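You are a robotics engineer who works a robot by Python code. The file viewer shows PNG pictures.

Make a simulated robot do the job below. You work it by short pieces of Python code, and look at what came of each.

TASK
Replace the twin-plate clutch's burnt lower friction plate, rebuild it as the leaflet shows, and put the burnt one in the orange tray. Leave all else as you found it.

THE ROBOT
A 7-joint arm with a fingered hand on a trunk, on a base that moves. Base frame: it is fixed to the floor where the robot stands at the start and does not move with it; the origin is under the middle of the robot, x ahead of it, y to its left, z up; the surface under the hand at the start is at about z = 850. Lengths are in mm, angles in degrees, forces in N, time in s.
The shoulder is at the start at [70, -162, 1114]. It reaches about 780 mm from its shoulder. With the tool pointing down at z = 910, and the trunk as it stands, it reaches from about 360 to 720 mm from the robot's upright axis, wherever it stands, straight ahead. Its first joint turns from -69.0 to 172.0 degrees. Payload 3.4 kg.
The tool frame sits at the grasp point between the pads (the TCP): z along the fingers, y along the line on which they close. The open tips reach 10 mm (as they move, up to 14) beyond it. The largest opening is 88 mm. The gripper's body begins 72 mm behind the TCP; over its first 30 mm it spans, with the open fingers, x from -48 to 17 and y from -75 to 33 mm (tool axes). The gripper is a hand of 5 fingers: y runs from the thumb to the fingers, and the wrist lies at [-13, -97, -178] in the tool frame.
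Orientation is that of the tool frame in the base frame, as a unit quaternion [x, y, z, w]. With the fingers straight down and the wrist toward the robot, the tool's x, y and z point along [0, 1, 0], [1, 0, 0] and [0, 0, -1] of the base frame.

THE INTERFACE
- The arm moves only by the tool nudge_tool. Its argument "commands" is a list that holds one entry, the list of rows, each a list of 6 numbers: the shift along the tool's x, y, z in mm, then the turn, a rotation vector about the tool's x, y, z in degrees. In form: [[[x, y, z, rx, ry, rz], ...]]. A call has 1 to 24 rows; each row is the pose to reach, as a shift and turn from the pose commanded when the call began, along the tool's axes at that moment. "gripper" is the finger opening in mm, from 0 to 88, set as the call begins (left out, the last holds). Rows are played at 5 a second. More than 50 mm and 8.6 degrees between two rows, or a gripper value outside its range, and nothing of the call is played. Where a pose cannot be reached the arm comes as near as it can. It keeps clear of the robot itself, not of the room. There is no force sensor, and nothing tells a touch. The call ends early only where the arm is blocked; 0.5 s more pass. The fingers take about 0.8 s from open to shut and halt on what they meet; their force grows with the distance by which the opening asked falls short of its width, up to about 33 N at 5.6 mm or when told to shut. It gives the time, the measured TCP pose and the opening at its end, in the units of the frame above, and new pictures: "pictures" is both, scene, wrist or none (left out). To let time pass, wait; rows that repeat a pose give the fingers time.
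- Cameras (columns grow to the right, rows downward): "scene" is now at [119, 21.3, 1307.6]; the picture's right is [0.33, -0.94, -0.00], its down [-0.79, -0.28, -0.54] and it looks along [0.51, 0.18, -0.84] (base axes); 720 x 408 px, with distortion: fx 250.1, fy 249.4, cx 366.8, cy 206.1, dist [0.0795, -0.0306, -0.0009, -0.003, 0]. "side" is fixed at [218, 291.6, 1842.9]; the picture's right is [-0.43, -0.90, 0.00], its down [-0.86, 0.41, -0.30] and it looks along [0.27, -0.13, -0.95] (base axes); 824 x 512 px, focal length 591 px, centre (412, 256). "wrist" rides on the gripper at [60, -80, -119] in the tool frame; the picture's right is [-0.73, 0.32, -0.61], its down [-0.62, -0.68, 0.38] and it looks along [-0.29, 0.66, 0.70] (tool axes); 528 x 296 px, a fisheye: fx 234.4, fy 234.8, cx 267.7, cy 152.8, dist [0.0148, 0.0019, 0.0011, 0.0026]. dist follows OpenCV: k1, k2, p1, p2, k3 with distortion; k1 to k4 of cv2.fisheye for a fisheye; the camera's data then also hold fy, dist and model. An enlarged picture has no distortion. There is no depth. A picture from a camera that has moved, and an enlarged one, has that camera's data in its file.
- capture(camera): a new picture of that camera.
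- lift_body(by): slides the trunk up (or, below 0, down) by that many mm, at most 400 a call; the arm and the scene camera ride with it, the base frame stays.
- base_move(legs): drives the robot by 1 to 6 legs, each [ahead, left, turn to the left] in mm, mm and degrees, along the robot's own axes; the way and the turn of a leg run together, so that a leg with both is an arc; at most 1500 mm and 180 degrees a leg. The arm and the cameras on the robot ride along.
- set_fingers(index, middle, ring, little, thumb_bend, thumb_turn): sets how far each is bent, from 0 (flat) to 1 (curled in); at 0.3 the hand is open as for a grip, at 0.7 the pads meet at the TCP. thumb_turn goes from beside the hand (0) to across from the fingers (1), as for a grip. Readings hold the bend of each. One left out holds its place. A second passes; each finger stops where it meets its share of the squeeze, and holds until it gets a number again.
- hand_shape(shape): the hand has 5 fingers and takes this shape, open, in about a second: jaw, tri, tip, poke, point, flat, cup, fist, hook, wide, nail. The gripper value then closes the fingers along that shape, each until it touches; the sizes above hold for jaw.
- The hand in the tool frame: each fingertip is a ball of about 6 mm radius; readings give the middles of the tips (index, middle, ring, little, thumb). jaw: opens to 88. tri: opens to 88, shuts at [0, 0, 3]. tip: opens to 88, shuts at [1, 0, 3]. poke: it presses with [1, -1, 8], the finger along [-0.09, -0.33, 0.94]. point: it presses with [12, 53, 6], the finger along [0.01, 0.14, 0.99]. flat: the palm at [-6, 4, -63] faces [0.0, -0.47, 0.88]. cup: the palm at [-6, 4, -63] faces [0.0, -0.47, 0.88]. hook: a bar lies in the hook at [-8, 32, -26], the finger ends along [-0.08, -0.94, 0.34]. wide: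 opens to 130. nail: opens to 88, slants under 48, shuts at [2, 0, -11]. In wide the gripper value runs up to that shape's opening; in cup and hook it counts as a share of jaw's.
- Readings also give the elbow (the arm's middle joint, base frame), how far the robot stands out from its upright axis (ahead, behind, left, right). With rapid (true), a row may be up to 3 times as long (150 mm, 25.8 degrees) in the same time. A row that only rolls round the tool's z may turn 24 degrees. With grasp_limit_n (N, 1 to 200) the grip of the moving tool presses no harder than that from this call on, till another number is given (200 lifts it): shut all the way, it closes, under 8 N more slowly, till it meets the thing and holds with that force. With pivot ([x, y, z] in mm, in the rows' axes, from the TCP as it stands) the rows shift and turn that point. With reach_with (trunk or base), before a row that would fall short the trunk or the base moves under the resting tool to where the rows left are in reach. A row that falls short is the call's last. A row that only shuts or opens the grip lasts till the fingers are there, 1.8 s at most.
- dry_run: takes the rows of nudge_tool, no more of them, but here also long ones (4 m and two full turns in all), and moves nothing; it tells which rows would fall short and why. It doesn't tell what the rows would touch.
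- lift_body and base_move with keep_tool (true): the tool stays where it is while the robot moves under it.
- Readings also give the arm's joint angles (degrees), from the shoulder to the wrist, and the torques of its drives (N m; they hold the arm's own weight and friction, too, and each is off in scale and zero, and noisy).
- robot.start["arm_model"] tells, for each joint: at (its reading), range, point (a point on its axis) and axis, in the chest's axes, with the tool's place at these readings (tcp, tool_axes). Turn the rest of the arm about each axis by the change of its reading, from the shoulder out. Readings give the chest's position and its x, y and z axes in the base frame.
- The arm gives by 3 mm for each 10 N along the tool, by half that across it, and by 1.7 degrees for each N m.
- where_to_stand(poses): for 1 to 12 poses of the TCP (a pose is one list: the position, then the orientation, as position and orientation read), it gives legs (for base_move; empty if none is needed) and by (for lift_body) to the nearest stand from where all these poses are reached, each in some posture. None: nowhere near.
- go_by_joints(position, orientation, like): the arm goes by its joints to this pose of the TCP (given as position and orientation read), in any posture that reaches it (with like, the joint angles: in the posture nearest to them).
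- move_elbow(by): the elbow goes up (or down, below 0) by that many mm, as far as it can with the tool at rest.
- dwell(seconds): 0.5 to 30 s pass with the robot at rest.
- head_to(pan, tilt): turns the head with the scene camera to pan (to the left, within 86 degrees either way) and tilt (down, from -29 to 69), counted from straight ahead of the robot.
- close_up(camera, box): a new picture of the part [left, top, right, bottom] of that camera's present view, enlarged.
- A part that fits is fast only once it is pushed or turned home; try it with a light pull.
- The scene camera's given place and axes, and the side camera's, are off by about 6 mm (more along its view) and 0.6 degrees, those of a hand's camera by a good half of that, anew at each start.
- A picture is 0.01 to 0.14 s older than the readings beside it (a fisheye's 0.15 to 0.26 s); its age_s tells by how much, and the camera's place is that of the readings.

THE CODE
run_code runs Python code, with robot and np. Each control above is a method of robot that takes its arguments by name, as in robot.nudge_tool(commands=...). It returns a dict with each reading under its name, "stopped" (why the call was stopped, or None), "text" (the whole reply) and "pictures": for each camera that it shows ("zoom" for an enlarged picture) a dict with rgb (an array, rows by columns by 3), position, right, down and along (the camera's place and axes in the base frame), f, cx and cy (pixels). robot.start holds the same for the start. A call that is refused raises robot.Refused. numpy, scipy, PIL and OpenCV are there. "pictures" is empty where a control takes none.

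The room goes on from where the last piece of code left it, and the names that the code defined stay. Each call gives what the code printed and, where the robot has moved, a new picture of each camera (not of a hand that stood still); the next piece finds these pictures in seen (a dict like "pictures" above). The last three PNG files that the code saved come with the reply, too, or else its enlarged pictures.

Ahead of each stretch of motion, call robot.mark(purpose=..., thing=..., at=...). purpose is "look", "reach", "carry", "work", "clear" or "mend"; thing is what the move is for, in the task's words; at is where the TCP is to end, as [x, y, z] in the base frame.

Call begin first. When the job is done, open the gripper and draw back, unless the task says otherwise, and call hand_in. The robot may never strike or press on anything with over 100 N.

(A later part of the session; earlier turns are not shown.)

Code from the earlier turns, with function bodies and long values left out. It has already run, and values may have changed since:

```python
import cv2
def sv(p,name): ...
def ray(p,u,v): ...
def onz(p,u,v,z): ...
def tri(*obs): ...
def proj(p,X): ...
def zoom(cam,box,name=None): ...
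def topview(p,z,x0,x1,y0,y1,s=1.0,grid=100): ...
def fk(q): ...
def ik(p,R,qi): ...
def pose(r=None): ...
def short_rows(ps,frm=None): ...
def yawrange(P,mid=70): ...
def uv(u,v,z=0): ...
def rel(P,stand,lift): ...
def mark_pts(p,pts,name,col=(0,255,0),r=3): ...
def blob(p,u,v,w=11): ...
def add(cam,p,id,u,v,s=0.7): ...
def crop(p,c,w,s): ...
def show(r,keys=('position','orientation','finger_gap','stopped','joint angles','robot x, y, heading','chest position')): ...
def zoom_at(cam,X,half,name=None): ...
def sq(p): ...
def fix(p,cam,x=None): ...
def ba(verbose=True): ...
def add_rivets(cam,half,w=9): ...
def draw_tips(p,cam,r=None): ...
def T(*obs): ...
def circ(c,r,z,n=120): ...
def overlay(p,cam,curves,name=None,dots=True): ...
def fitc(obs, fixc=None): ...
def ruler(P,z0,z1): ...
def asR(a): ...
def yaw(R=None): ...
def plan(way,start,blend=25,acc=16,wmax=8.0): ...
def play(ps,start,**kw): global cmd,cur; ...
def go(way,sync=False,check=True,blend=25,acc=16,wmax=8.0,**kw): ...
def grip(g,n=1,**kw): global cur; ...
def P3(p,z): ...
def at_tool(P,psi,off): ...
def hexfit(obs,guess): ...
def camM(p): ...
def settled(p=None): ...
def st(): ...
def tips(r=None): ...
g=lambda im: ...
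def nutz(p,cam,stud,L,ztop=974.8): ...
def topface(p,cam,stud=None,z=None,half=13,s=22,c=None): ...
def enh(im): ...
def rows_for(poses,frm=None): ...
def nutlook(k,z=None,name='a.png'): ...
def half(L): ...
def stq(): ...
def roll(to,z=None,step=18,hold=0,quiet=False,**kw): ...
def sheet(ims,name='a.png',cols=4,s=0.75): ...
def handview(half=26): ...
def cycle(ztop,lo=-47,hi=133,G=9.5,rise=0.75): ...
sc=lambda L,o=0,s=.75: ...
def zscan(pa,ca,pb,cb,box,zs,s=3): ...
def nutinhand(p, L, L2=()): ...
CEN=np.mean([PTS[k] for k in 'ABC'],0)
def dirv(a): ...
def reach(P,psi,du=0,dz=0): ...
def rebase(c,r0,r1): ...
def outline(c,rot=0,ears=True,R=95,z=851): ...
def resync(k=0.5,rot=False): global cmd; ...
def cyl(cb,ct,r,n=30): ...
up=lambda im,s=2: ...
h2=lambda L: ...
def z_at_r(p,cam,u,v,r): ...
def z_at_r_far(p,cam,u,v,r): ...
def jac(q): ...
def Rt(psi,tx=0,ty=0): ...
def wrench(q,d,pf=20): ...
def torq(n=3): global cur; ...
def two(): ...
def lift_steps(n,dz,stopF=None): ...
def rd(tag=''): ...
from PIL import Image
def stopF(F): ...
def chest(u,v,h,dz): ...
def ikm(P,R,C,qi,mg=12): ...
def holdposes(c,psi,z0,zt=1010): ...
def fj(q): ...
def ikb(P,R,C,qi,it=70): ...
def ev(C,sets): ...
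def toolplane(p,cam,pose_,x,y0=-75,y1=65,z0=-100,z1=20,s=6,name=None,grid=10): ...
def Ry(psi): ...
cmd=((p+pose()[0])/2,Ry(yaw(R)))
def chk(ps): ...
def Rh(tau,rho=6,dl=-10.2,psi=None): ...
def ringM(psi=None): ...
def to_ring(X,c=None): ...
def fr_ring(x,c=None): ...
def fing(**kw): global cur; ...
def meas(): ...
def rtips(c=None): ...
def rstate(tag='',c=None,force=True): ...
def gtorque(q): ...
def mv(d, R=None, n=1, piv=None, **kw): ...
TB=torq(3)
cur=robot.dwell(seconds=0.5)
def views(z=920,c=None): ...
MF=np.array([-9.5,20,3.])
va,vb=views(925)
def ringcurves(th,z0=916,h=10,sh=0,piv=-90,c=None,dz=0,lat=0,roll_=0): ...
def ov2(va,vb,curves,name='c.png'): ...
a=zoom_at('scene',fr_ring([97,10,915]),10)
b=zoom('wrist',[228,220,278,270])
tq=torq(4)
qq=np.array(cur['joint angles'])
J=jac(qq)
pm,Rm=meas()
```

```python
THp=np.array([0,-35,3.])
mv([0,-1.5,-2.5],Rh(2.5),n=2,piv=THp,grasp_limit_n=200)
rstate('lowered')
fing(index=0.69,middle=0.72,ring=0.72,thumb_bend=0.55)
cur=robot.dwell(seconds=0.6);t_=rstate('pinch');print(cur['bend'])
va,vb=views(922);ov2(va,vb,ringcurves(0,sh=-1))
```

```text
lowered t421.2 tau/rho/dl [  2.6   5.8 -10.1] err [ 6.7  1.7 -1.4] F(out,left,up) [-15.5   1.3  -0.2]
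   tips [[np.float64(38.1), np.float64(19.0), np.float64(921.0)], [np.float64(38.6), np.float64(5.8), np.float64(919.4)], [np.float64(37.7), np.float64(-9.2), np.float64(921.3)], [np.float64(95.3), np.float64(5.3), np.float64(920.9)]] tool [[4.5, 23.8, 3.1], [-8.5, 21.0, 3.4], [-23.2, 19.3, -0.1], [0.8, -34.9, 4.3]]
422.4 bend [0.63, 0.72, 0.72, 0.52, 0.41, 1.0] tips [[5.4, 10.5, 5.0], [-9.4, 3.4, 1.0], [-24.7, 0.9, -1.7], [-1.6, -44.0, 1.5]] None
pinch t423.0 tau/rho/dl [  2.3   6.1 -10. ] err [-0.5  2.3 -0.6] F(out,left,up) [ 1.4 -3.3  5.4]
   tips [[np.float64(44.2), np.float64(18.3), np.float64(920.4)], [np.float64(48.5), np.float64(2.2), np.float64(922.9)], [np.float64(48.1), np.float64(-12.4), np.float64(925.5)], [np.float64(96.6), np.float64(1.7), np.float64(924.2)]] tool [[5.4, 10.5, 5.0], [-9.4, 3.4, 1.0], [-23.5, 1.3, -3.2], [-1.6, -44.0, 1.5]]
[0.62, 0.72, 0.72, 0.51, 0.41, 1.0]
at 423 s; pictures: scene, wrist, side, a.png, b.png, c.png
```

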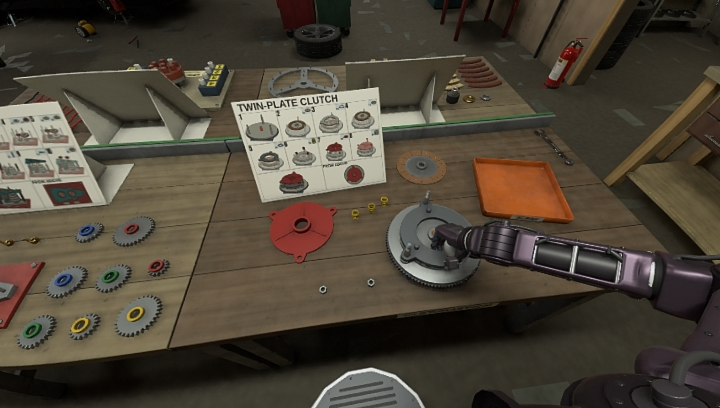

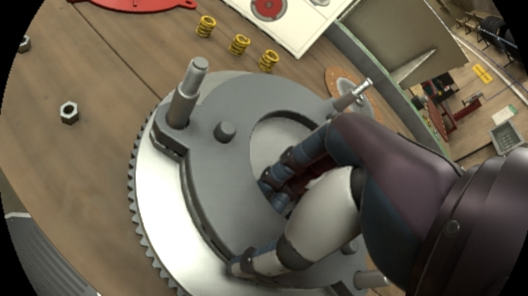

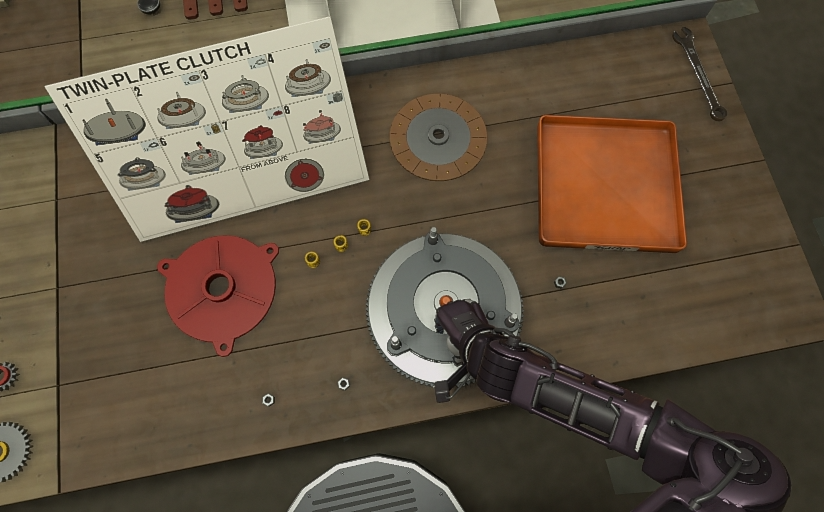

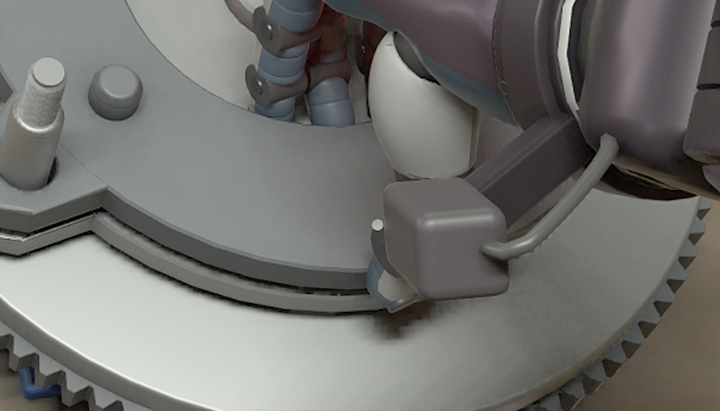

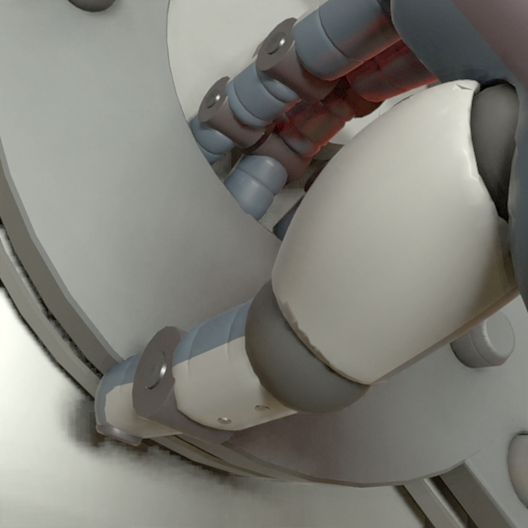

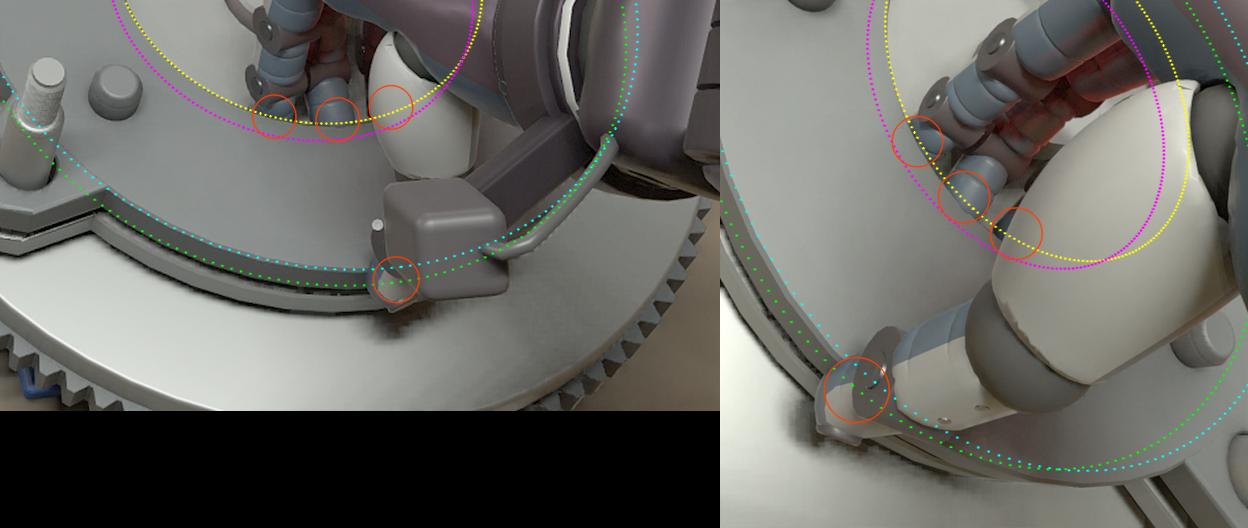

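```python
robot.mark(purpose='mend',thing='pressure ring: seat the thumb lower on its rim',at=[float(x) for x in cmd[0]-[0,0,2]])
fing(index=0.545,middle=0.58,ring=0.58,thumb_bend=0.28)
t_=rstate('open')
mv([0,0-t_[4,1]*0.5,922.3-t_[1,2]],Rh(-2),n=2,piv=MF)
t_=rstate('seated');TB=torq(2)
fing(thumb_bend=0.62)
cur=robot.dwell(seconds=0.8);t_=rstate('thumb');print(cur['bend'],np.array(cur['joint torques'])-TB)
va,vb=views(922);ov2(va,vb,ringcurves(0,sh=-1))
```

```text
424.1 bend [0.54, 0.57, 0.57, 0.52, 0.36, 0.98] tips [[5.4, 24.4, 4.3], [-10.7, 20.7, 3.2], [-23.1, 20.6, 0.0], [-0.2, -52.0, -0.1]] None
open t424.1 tau/rho/dl [  2.3   5.8 -10.2] err [ 0.5 -0.3  1.8] F(out,left,up) [-1.3  1.4 -1.6]
   tips [[np.float64(31.6), np.float64(18.1), np.float64(923.1)], [np.float64(32.4), np.float64(1.6), np.float64(922.6)], [np.float64(30.2), np.float64(-10.9), np.float64(924.4)], [np.float64(105.6), np.float64(-1.2), np.float64(928.6)]] tool [[5.4, 24.4, 4.3], [-10.7, 20.7, 3.2], [-23.1, 20.6, 0.0], [-0.2, -52.0, -0.1]]
seated t425.2 tau/rho/dl [ -2.3   5.9 -10.1] err [-0.9 -0.5  0.7] F(out,left,up) [-1.6  1.4 -2.1]
   tips [[np.float64(30.2), np.float64(18.5), np.float64(922.0)], [np.float64(31.0), np.float64(2.0), np.float64(921.4)], [np.float64(29.9), np.float64(-10.3), np.float64(923.7)], [np.float64(104.5), np.float64(-0.4), np.float64(920.9)]] tool [[5.4, 24.4, 4.3], [-10.7, 20.7, 3.2], [-22.7, 19.7, -0.4], [0.1, -52.0, 0.5]]
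427.0 bend [0.53, 0.57, 0.57, 0.52, 0.36, 1.0] tips [[5.6, 24.0, 3.3], [-10.7, 20.7, 3.2], [-22.7, 19.7, -0.4], [-3.2, -30.8, 4.0]] None
thumb t427.8 tau/rho/dl [-1.5  5.9 -9.7] err [11.4  1.1 -0.4] F(out,left,up) [-25.1   1.   -1. ]
   tips [[np.float64(42.9), np.float64(20.0), np.float64(921.5)], [np.float64(43.4), np.float64(3.4), np.float64(919.9)], [np.float64(42.4), np.float64(-8.9), np.float64(922.3)], [np.float64(95.3), np.float64(2.2), np.float64(917.6)]] tool [[5.6, 24.0, 3.3], [-10.7, 20.7, 3.2], [-22.7, 19.7, -0.4], [-3.2, -30.8, 4.0]]
[0.54, 0.57, 0.57, 0.52, 0.36, 1.0] [ 9.02 -1.16  8.44 -3.36 -2.87  0.71 -0.1 ]
at 428 s; pictures: scene, wrist, side, a.png, b.png, c.png
```

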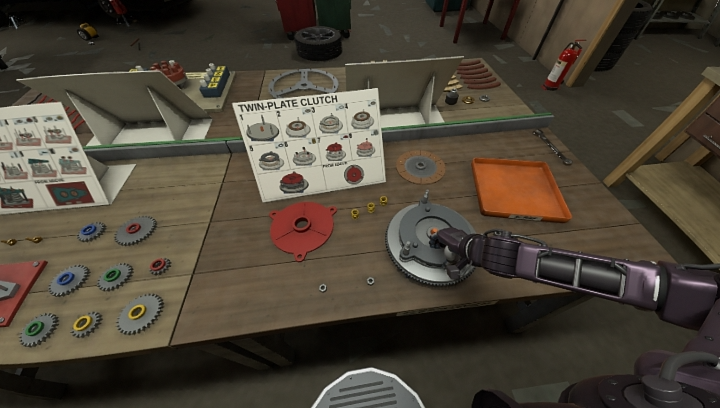

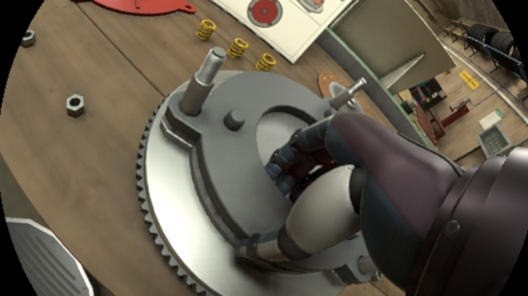

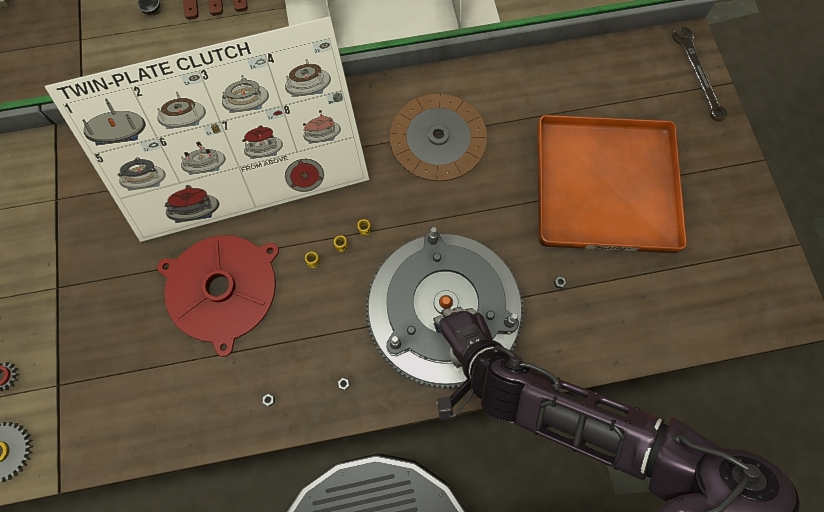

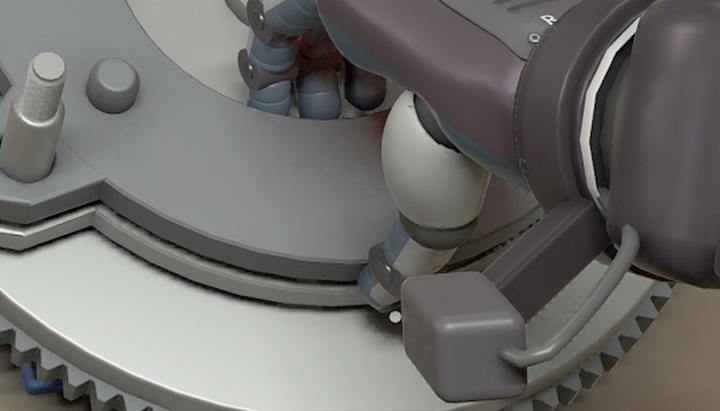

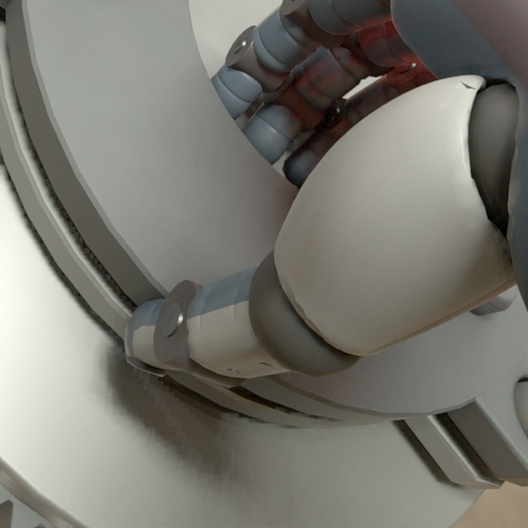

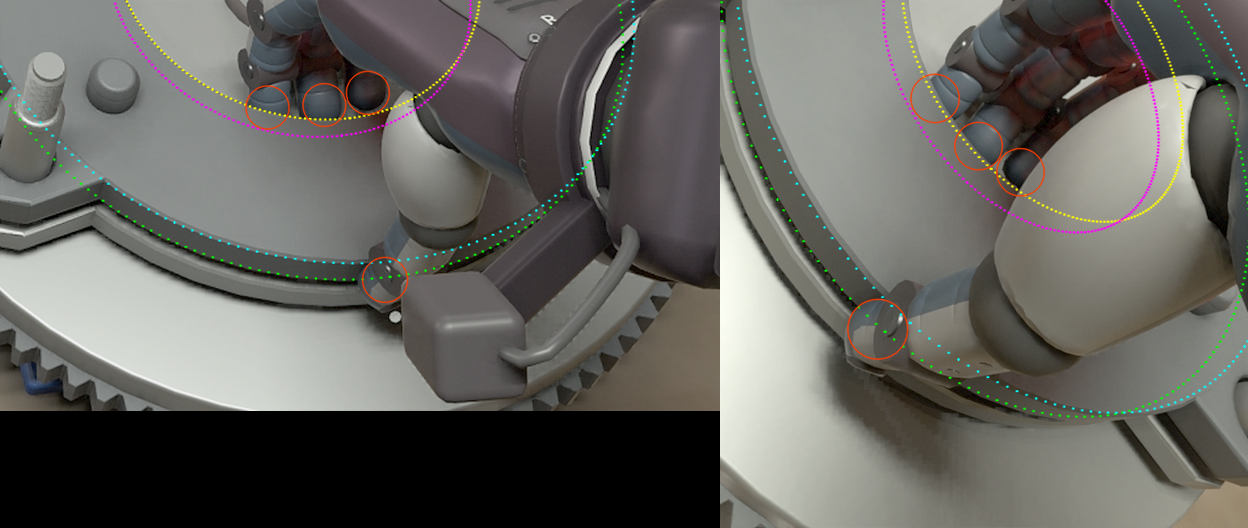

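```python
robot.mark(purpose='work',thing='pressure ring: raise its near side to get the fingers under it',at=[float(x) for x in cmd[0]+[0,0,12]])
mv([0,0,8],Rh(5),n=4,piv=MF)
t_=rstate('half')
va,vb=views(925);ov2(va,vb,ringcurves(2.2,sh=-1.5))
```

```text
half t429.0 tau/rho/dl [ 5.3  6.2 -9.7] err [11.9 -0.7 -4.7] F(out,left,up) [-21.4  -1.4  12.3]
   tips [[np.float64(43.2), np.float64(18.2), np.float64(925.1)], [np.float64(43.9), np.float64(1.7), np.float64(923.5)], [np.float64(42.6), np.float64(-10.6), np.float64(925.7)], [np.float64(95.8), np.float64(0.5), np.float64(927.4)]] tool [[5.6, 24.0, 3.3], [-10.7, 20.7, 3.2], [-22.7, 19.7, -0.4], [-3.2, -30.8, 4.0]]
at 429 s; pictures: scene, wrist, side, a.png, b.png, c.png
```

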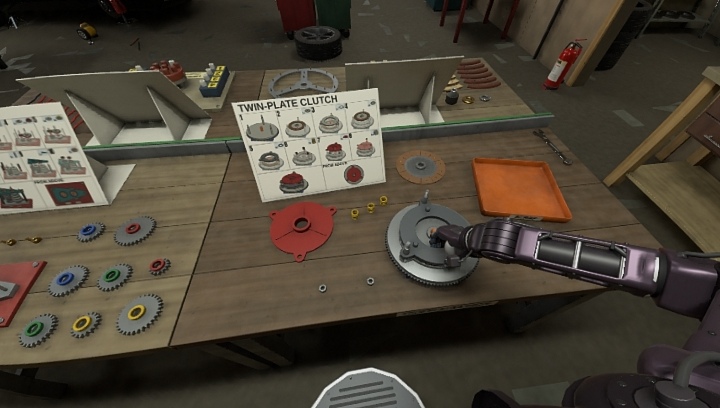

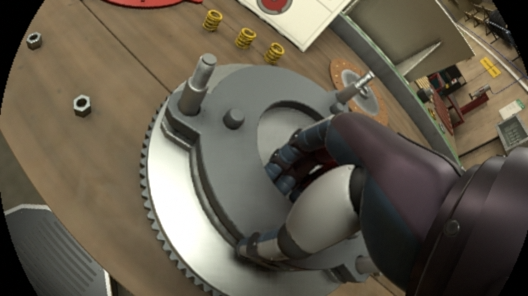

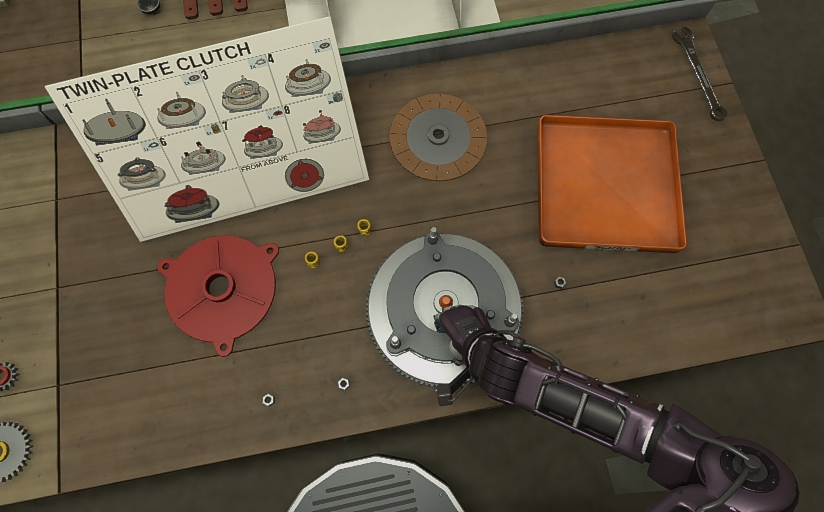

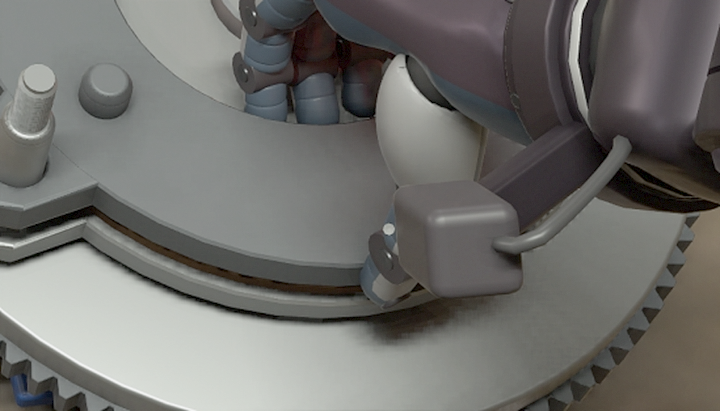

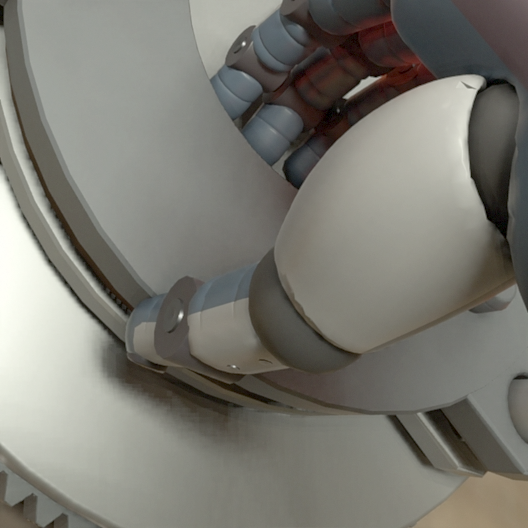

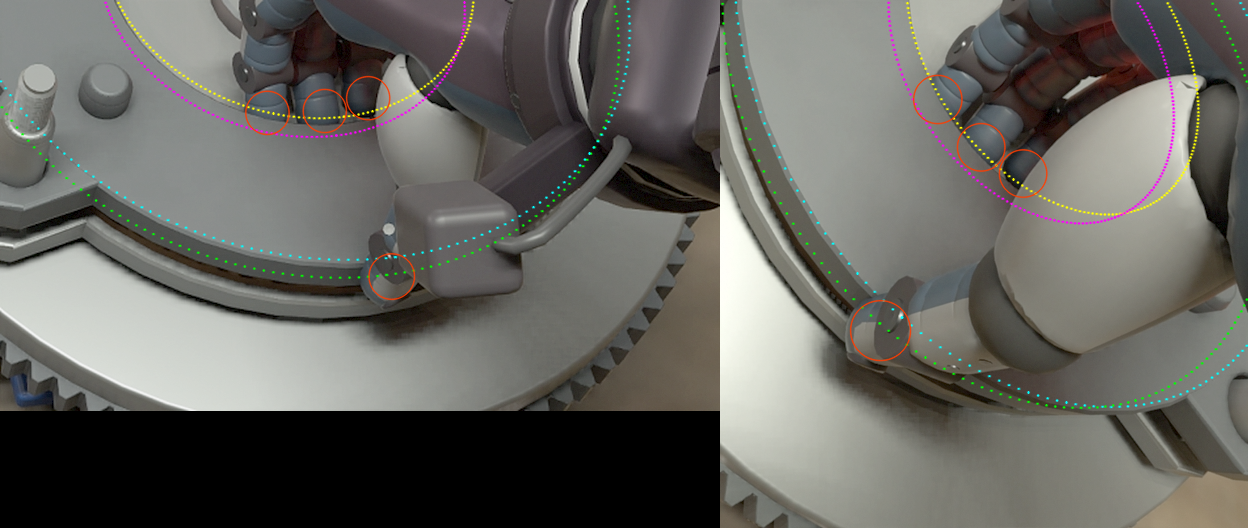

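```python
fing(index=0.585,middle=0.625,ring=0.63)
t_=rstate('pinch')
mv([0,0,11.5],Rh(8.5),n=4,piv=MF)
t_=rstate('raised')
va,vb=views(930);ov2(va,vb,ringcurves(5,sh=-1.5))
```

```text
430.3 bend [0.55, 0.61, 0.63, 0.52, 0.35, 1.0] tips [[5.2, 20.8, 3.4], [-9.8, 16.0, 2.7], [-23.6, 14.9, -1.2], [0.2, -32.0, 3.3]] None
pinch t430.3 tau/rho/dl [  5.2   6.  -10.1] err [ 9.7 -1.4 -4.6] F(out,left,up) [-19.3   1.2  10. ]
   tips [[np.float64(44.1), np.float64(16.7), np.float64(925.4)], [np.float64(46.3), np.float64(1.1), np.float64(924.7)], [np.float64(44.8), np.float64(-13.0), np.float64(927.0)], [np.float64(95.2), np.float64(2.6), np.float64(928.6)]] tool [[5.2, 20.8, 3.4], [-9.8, 16.0, 2.7], [-23.6, 14.9, -1.2], [0.2, -32.0, 3.3]]
raised t431.8 tau/rho/dl [  8.3   6.1 -10. ] err [-0.8  0.4  1. ] F(out,left,up) [-1.2  0.3 -1. ]
   tips [[np.float64(38.7), np.float64(17.0), np.float64(942.7)], [np.float64(37.0), np.float64(3.3), np.float64(942.5)], [np.float64(35.5), np.float64(-10.7), np.float64(943.5)], [np.float64(41.0), np.float64(10.6), np.float64(953.8)]] tool [[4.6, 15.5, 4.0], [-9.1, 14.8, 2.5], [-22.9, 13.8, -0.2], [0.1, 10.8, -7.3]]
at 432 s; pictures: scene, wrist, side, a.png, b.png, c.png
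```

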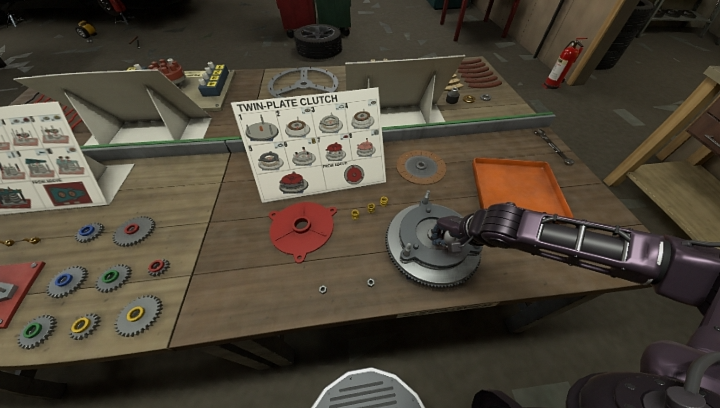

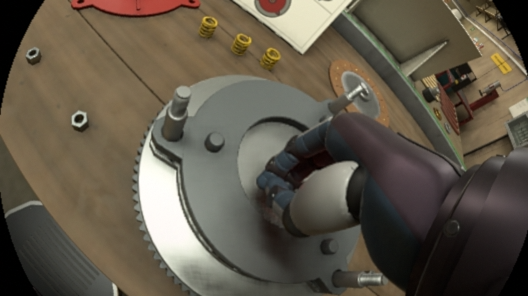

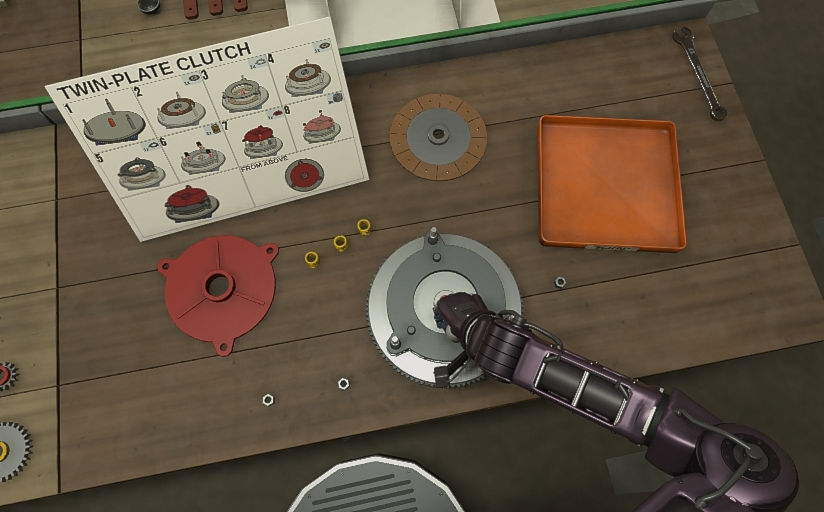

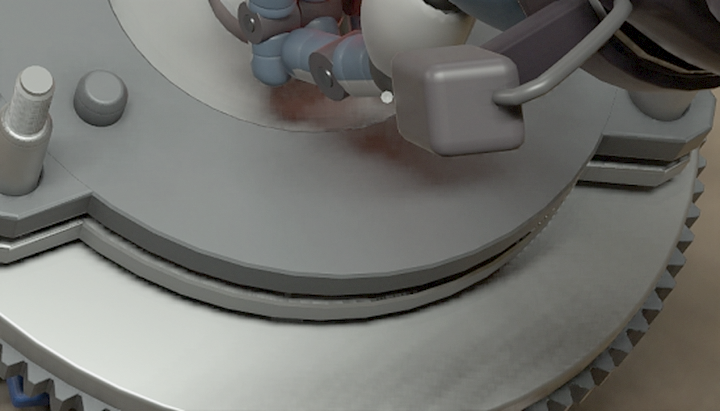

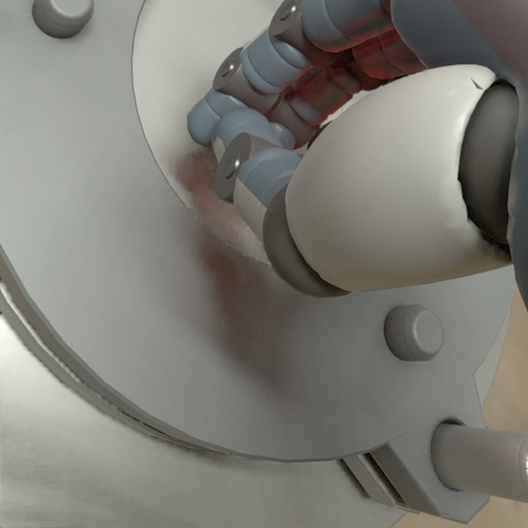

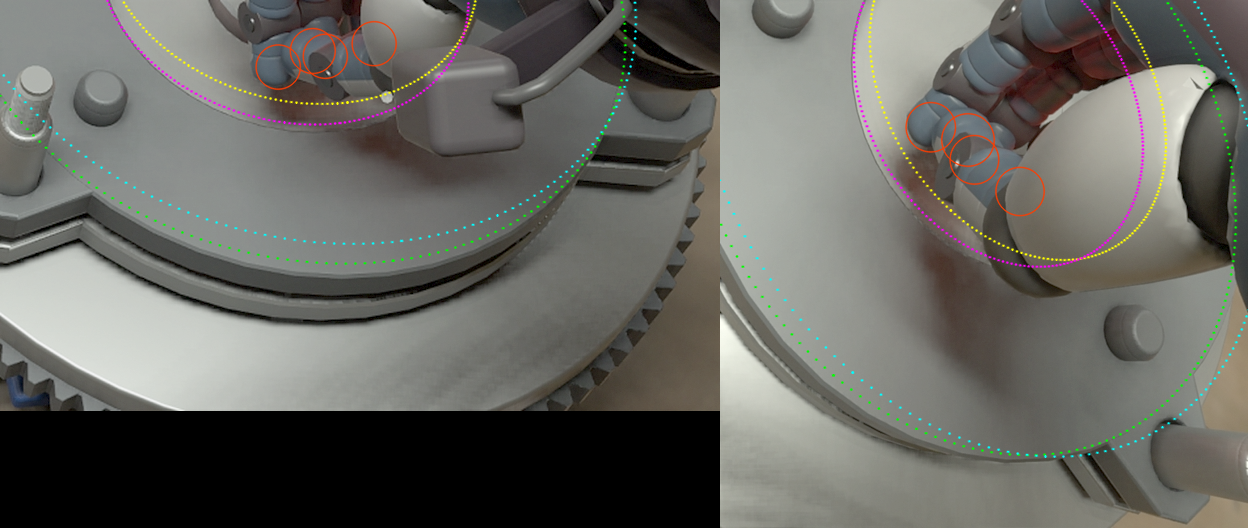

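```python
robot.mark(purpose='mend',thing='pressure ring: pinch its near side anew',at=[float(x) for x in fr_ring([61,0,923])])
fing(index=0.545,middle=0.58,ring=0.58,thumb_bend=0.28)
cur=robot.dwell(seconds=0.5);t_=rstate('open',force=False)
Rp=Rh(-4,8.5);Pm=fr_ring([38.7,0,921.5])-Rp@np.array([-10,20.7,3.2])
print(to_ring(Pm),to_ring(Pm+Rp@np.array([0,-36,3])),to_ring(Pm+Rp@np.array([0,-52,0.3])))
assert cur['fingertips'][4][1]<-46
go([(Pm+[0,0,15],Rp,20,8),(Pm+[0,0,3],Rp,8)])
t_=rstate('near',force=False)
mv([38.7-t_[1,0],(0-t_[1,1])*0.6,921.5-t_[1,2]],n=2)
t_=rstate('down',force=False);TB=torq(2)
va,vb=views(922);ov2(va,vb,ringcurves(0,sh=0))
```

```text
432.8 bend [0.54, 0.57, 0.57, 0.52, 0.34, 0.97] tips [[4.7, 23.1, 4.7], [-8.9, 20.0, 2.5], [-23.9, 21.7, -0.5], [-0.2, -50.5, 1.3]] None
open t433.3 tau/rho/dl [  8.3   6.1 -10. ] err [-0.7  0.3  1.1]
   tips [[np.float64(31.5), np.float64(18.4), np.float64(941.2)], [np.float64(32.1), np.float64(4.3), np.float64(942.0)], [np.float64(27.6), np.float64(-10.4), np.float64(942.8)], [np.float64(103.5), np.float64(0.0), np.float64(953.2)]] tool [[4.7, 23.1, 4.7], [-8.9, 20.0, 2.5], [-23.9, 21.7, -0.5], [-0.4, -51.9, 1.3]]
[ 61.07   5.64 924.02] [ 96.15  -0.23 917.65] [112.01  -3.43 918.8 ]
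t 434.7 tcp [336.72 169.77 928.43] yaw -4.5 tilt [5.92 6.7 ] err [ 0.22 -0.91  1.41] (end [ 0.6  -0.68 -0.12] ) gap 60.3 q [29.7, 74.6, -70.8, 120.2, 13.5, -34.2, 72.6] tq [5.55, 6.65, 4.43, 1.32, -0.21, 0.16, -0.07]
near t434.7 tau/rho/dl [ -4.1   8.  -10.3] err [-0.6 -0.7  0.6]
   tips [[np.float64(38.4), np.float64(14.3), np.float64(925.8)], [np.float64(39.0), np.float64(0.2), np.float64(926.0)], [np.float64(34.8), np.float64(-14.6), np.float64(927.2)], [np.float64(111.2), np.float64(-4.4), np.float64(921.4)]] tool [[4.7, 23.1, 4.7], [-8.9, 20.0, 2.5], [-23.9, 21.7, -0.5], [-0.4, -51.9, 1.3]]
down t435.5 tau/rho/dl [ -4.1   8.  -10.3] err [-0.2 -1.1  0.8]
   tips [[np.float64(38.5), np.float64(13.7), np.float64(921.5)], [np.float64(39.1), np.float64(-0.4), np.float64(921.7)], [np.float64(34.9), np.float64(-15.1), np.float64(923.0)], [np.float64(111.3), np.float64(-5.0), np.float64(917.1)]] tool [[4.7, 23.1, 4.7], [-8.9, 20.0, 2.5], [-23.9, 21.7, -0.5], [-0.4, -51.9, 1.3]]
at 436 s; pictures: scene, wrist, side, a.png, b.png, c.png
```

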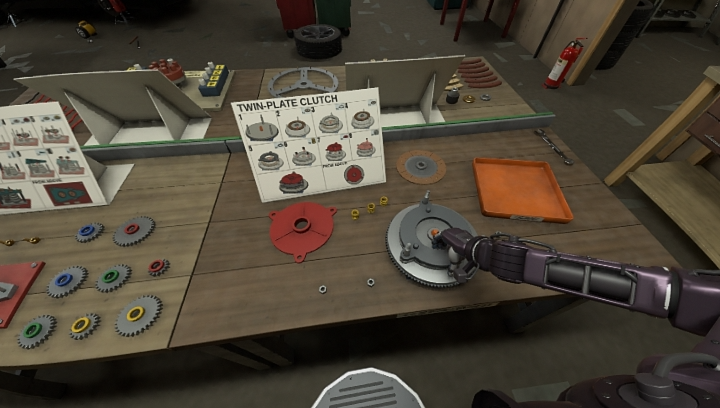

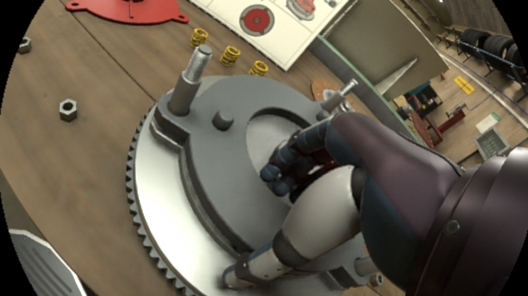

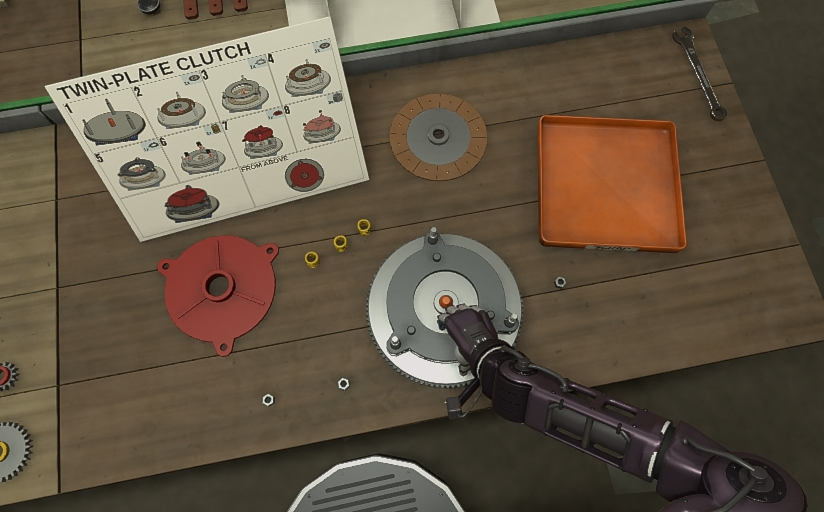

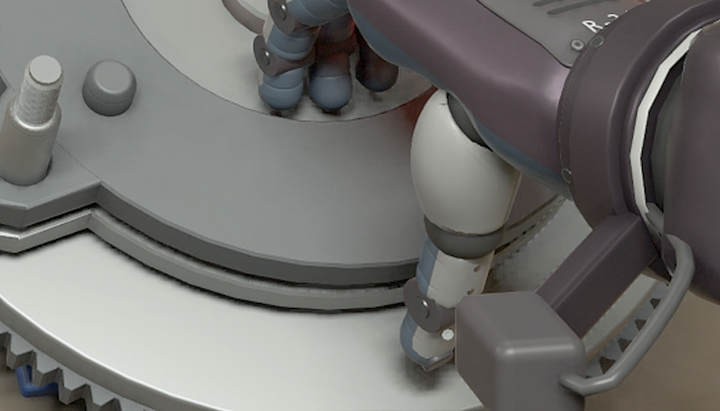

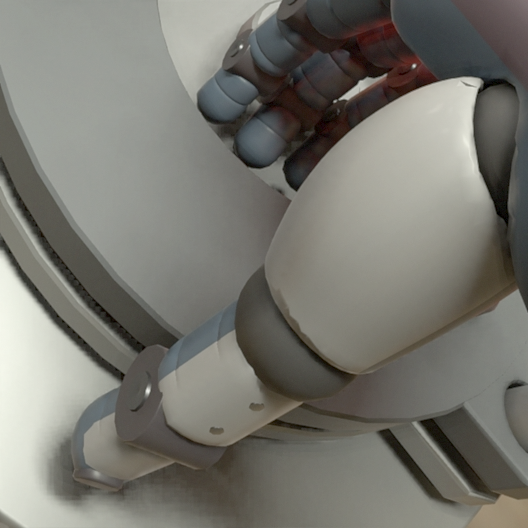

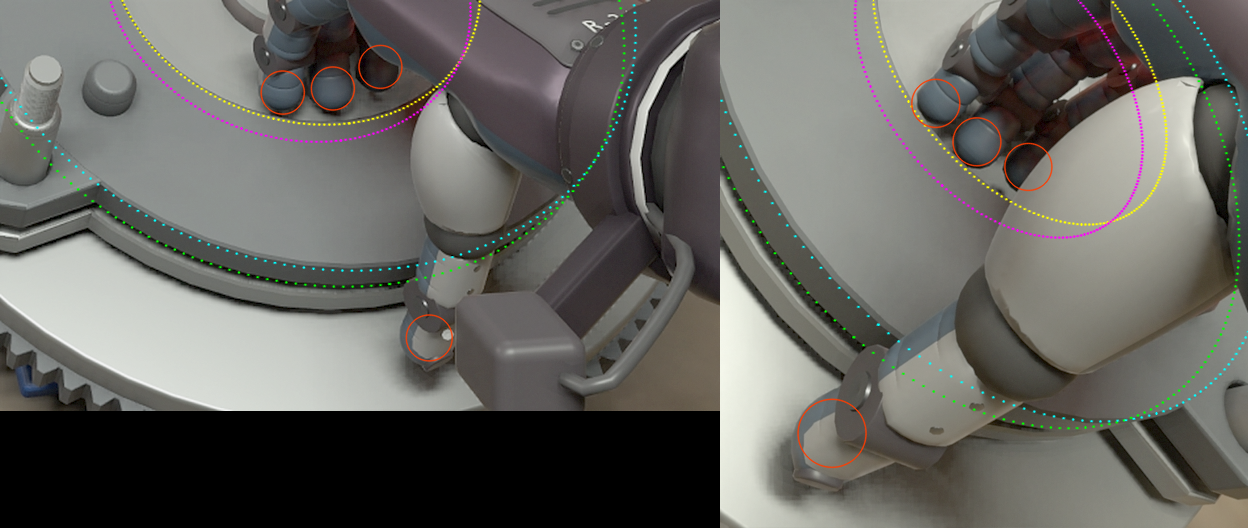

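```python
fing(index=0.8,middle=0.8,ring=0.8,thumb_bend=0.62)
cur=robot.dwell(seconds=0.8);t_=rstate('pinch');print(cur['bend'])
va,vb=views(922);ov2(va,vb,ringcurves(0,sh=-0.5))
```

```text
437.2 bend [0.66, 0.71, 0.71, 0.52, 0.36, 1.0] tips [[8.3, 11.5, 3.1], [-8.0, 8.3, -0.3], [-20.9, 8.3, -2.5], [-0.6, -40.1, 3.5]] None
pinch t438.0 tau/rho/dl [-3.6  8.1 -9.5] err [-2.  -1.4 -0.6] F(out,left,up) [ 4.5  0.7 -1.2]
   tips [[np.float64(48.7), np.float64(14.6), np.float64(920.9)], [np.float64(49.2), np.float64(-2.3), np.float64(921.9)], [np.float64(47.1), np.float64(-15.2), np.float64(922.5)], [np.float64(98.4), np.float64(-2.9), np.float64(916.0)]] tool [[8.3, 11.5, 3.1], [-8.0, 8.3, -0.3], [-20.9, 8.3, -2.5], [-0.8, -40.6, 2.5]]
[0.66, 0.71, 0.71, 0.52, 0.36, 1.0]
at 438 s; pictures: scene, wrist, side, a.png, b.png, c.png
```

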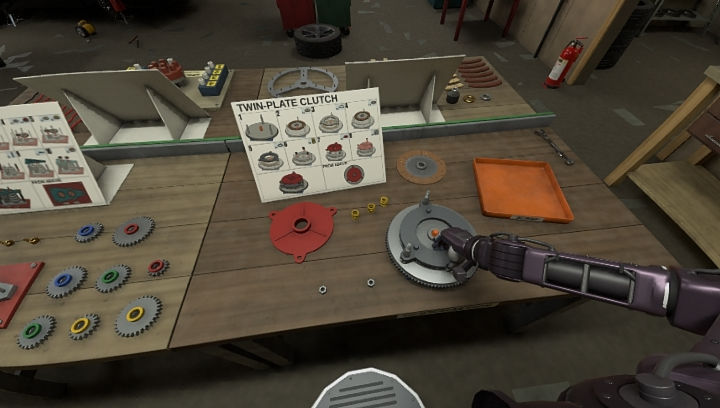

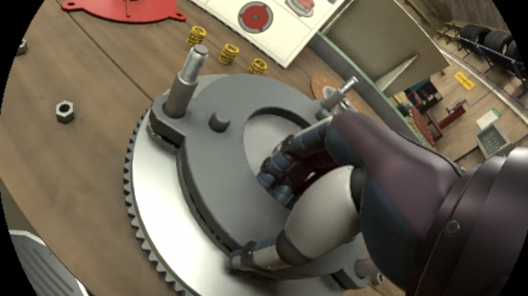

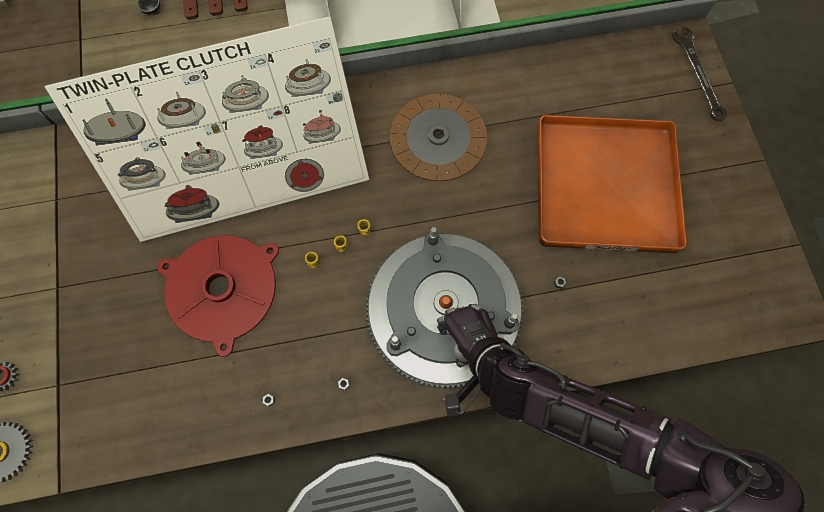

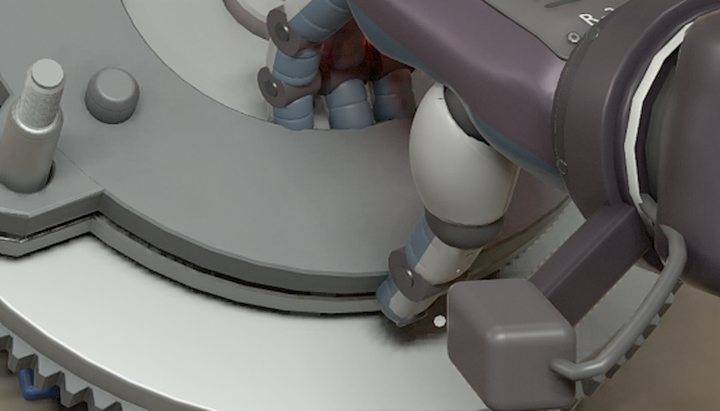

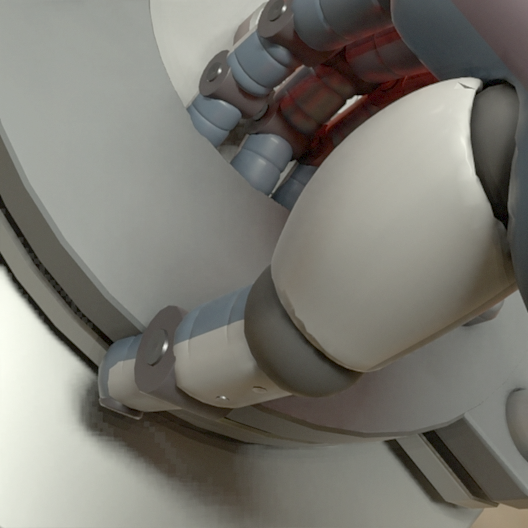

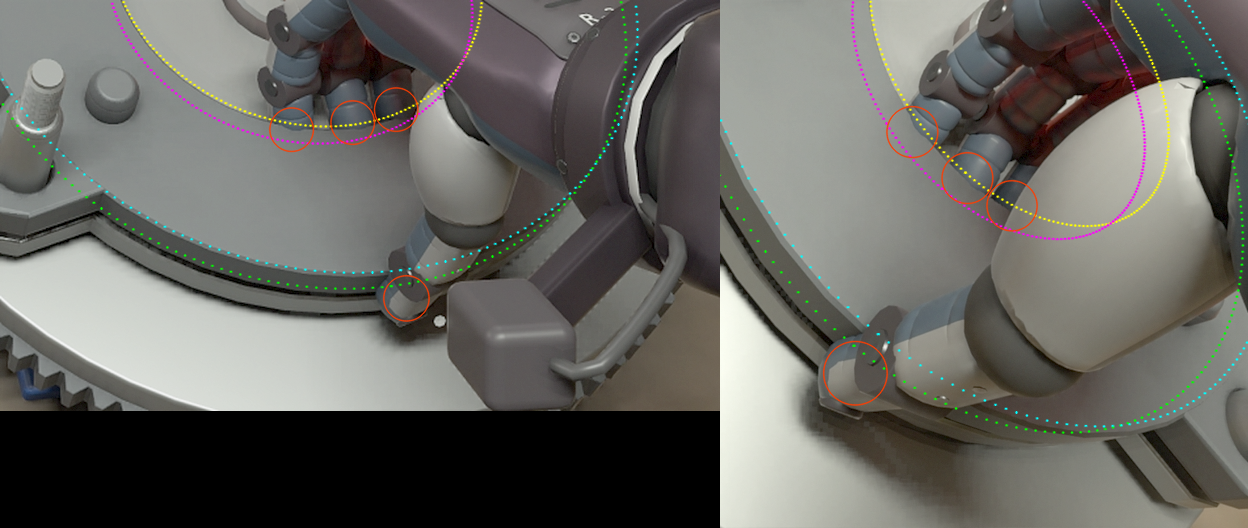

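```python
robot.mark(purpose='work',thing='pressure ring: raise its near side to get the fingers under it',at=[float(x) for x in cmd[0]+[0,0,19]])
def tp(x,c=None): return cmd[1].T@(fr_ring(x,c)-cmd[0])   # ring-frame point -> commanded tool frame
mv([-1,0,4.5],Rh(-4+5.7,8.5),n=6,piv=tp([-90,0,916]))
t_=rstate('raised')
va,vb=views(930);ov2(va,vb,ringcurves(5.5,sh=0))
```

```text
raised t439.6 tau/rho/dl [ 1.8  8.7 -9.7] err [-2.2 -1.9 -5.8] F(out,left,up) [-1.8  0.3 13. ]
   tips [[np.float64(46.3), np.float64(14.1), np.float64(934.4)], [np.float64(46.7), np.float64(-2.8), np.float64(935.2)], [np.float64(46.7), np.float64(-15.7), np.float64(935.0)], [np.float64(96.2), np.float64(-3.5), np.float64(933.8)]] tool [[8.3, 11.5, 3.1], [-8.0, 8.3, -0.3], [-20.6, 6.1, -2.0], [-0.8, -40.6, 2.5]]
at 440 s; pictures: scene, wrist, side, a.png, b.png, c.png
```

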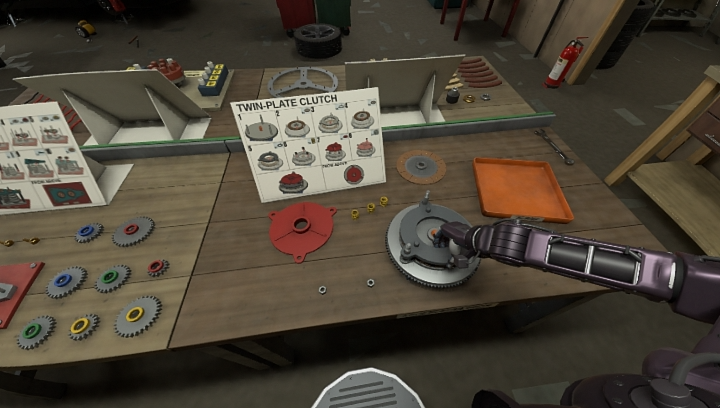

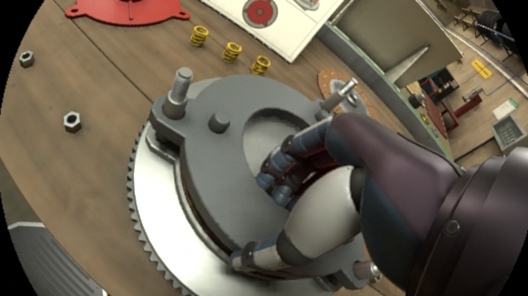

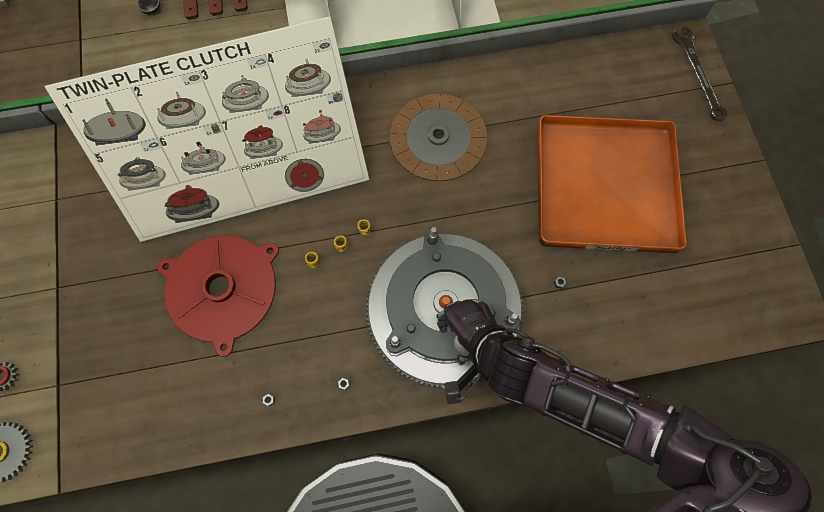

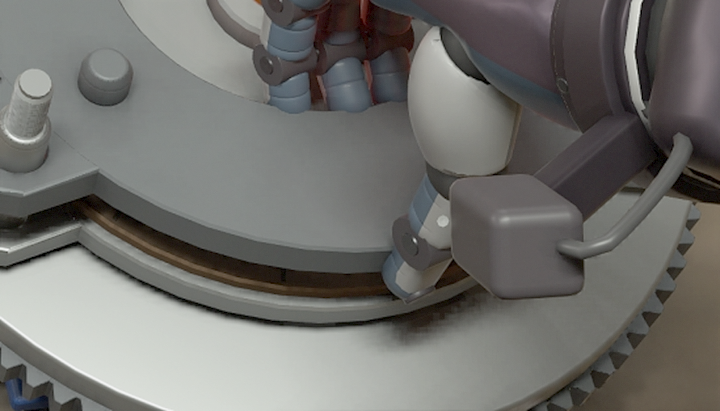

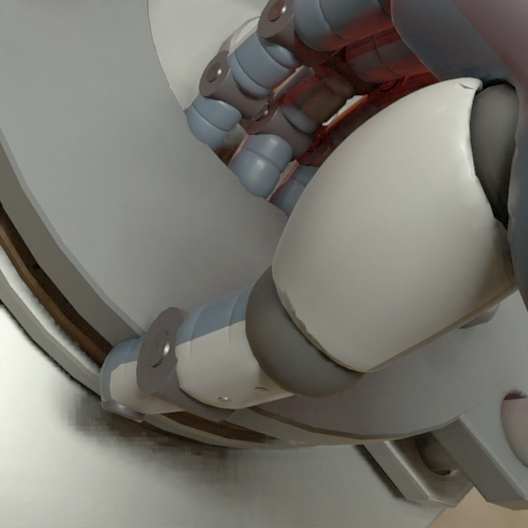

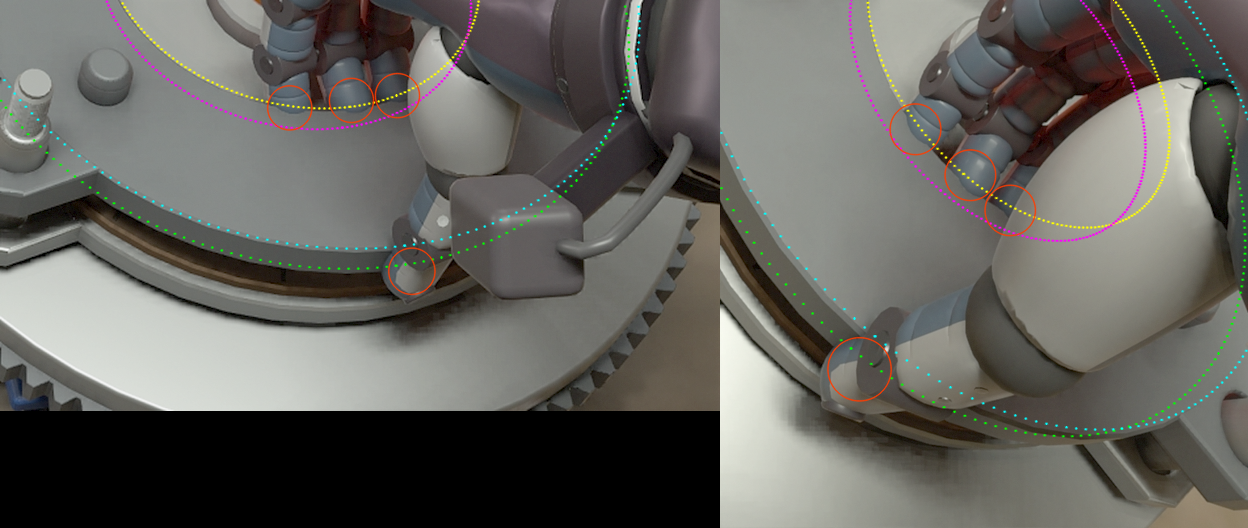

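```python
mv([-15,0,0],n=4)
t_=rstate('pushed');print(cur['bend'])
va,vb=views(930);ov2(va,vb,ringcurves(5.2,sh=-1))
```

```text
pushed t441.0 tau/rho/dl [ 1.2  8.3 -9.6] err [ 8.  -0.4 -3. ] F(out,left,up) [-18.2  -0.8  12.2]
   tips [[np.float64(46.9), np.float64(13.3), np.float64(940.9)], [np.float64(47.8), np.float64(-2.9), np.float64(942.5)], [np.float64(46.7), np.float64(-16.0), np.float64(942.0)], [np.float64(97.5), np.float64(-3.2), np.float64(936.5)]] tool [[7.5, 5.7, -0.8], [-7.9, 2.1, -4.7], [-20.9, 1.1, -6.2], [-0.9, -46.9, 2.2]]
[0.71, 0.73, 0.73, 0.52, 0.38, 1.0]
at 441 s; pictures: scene, wrist, side, a.png, b.png, c.png
```

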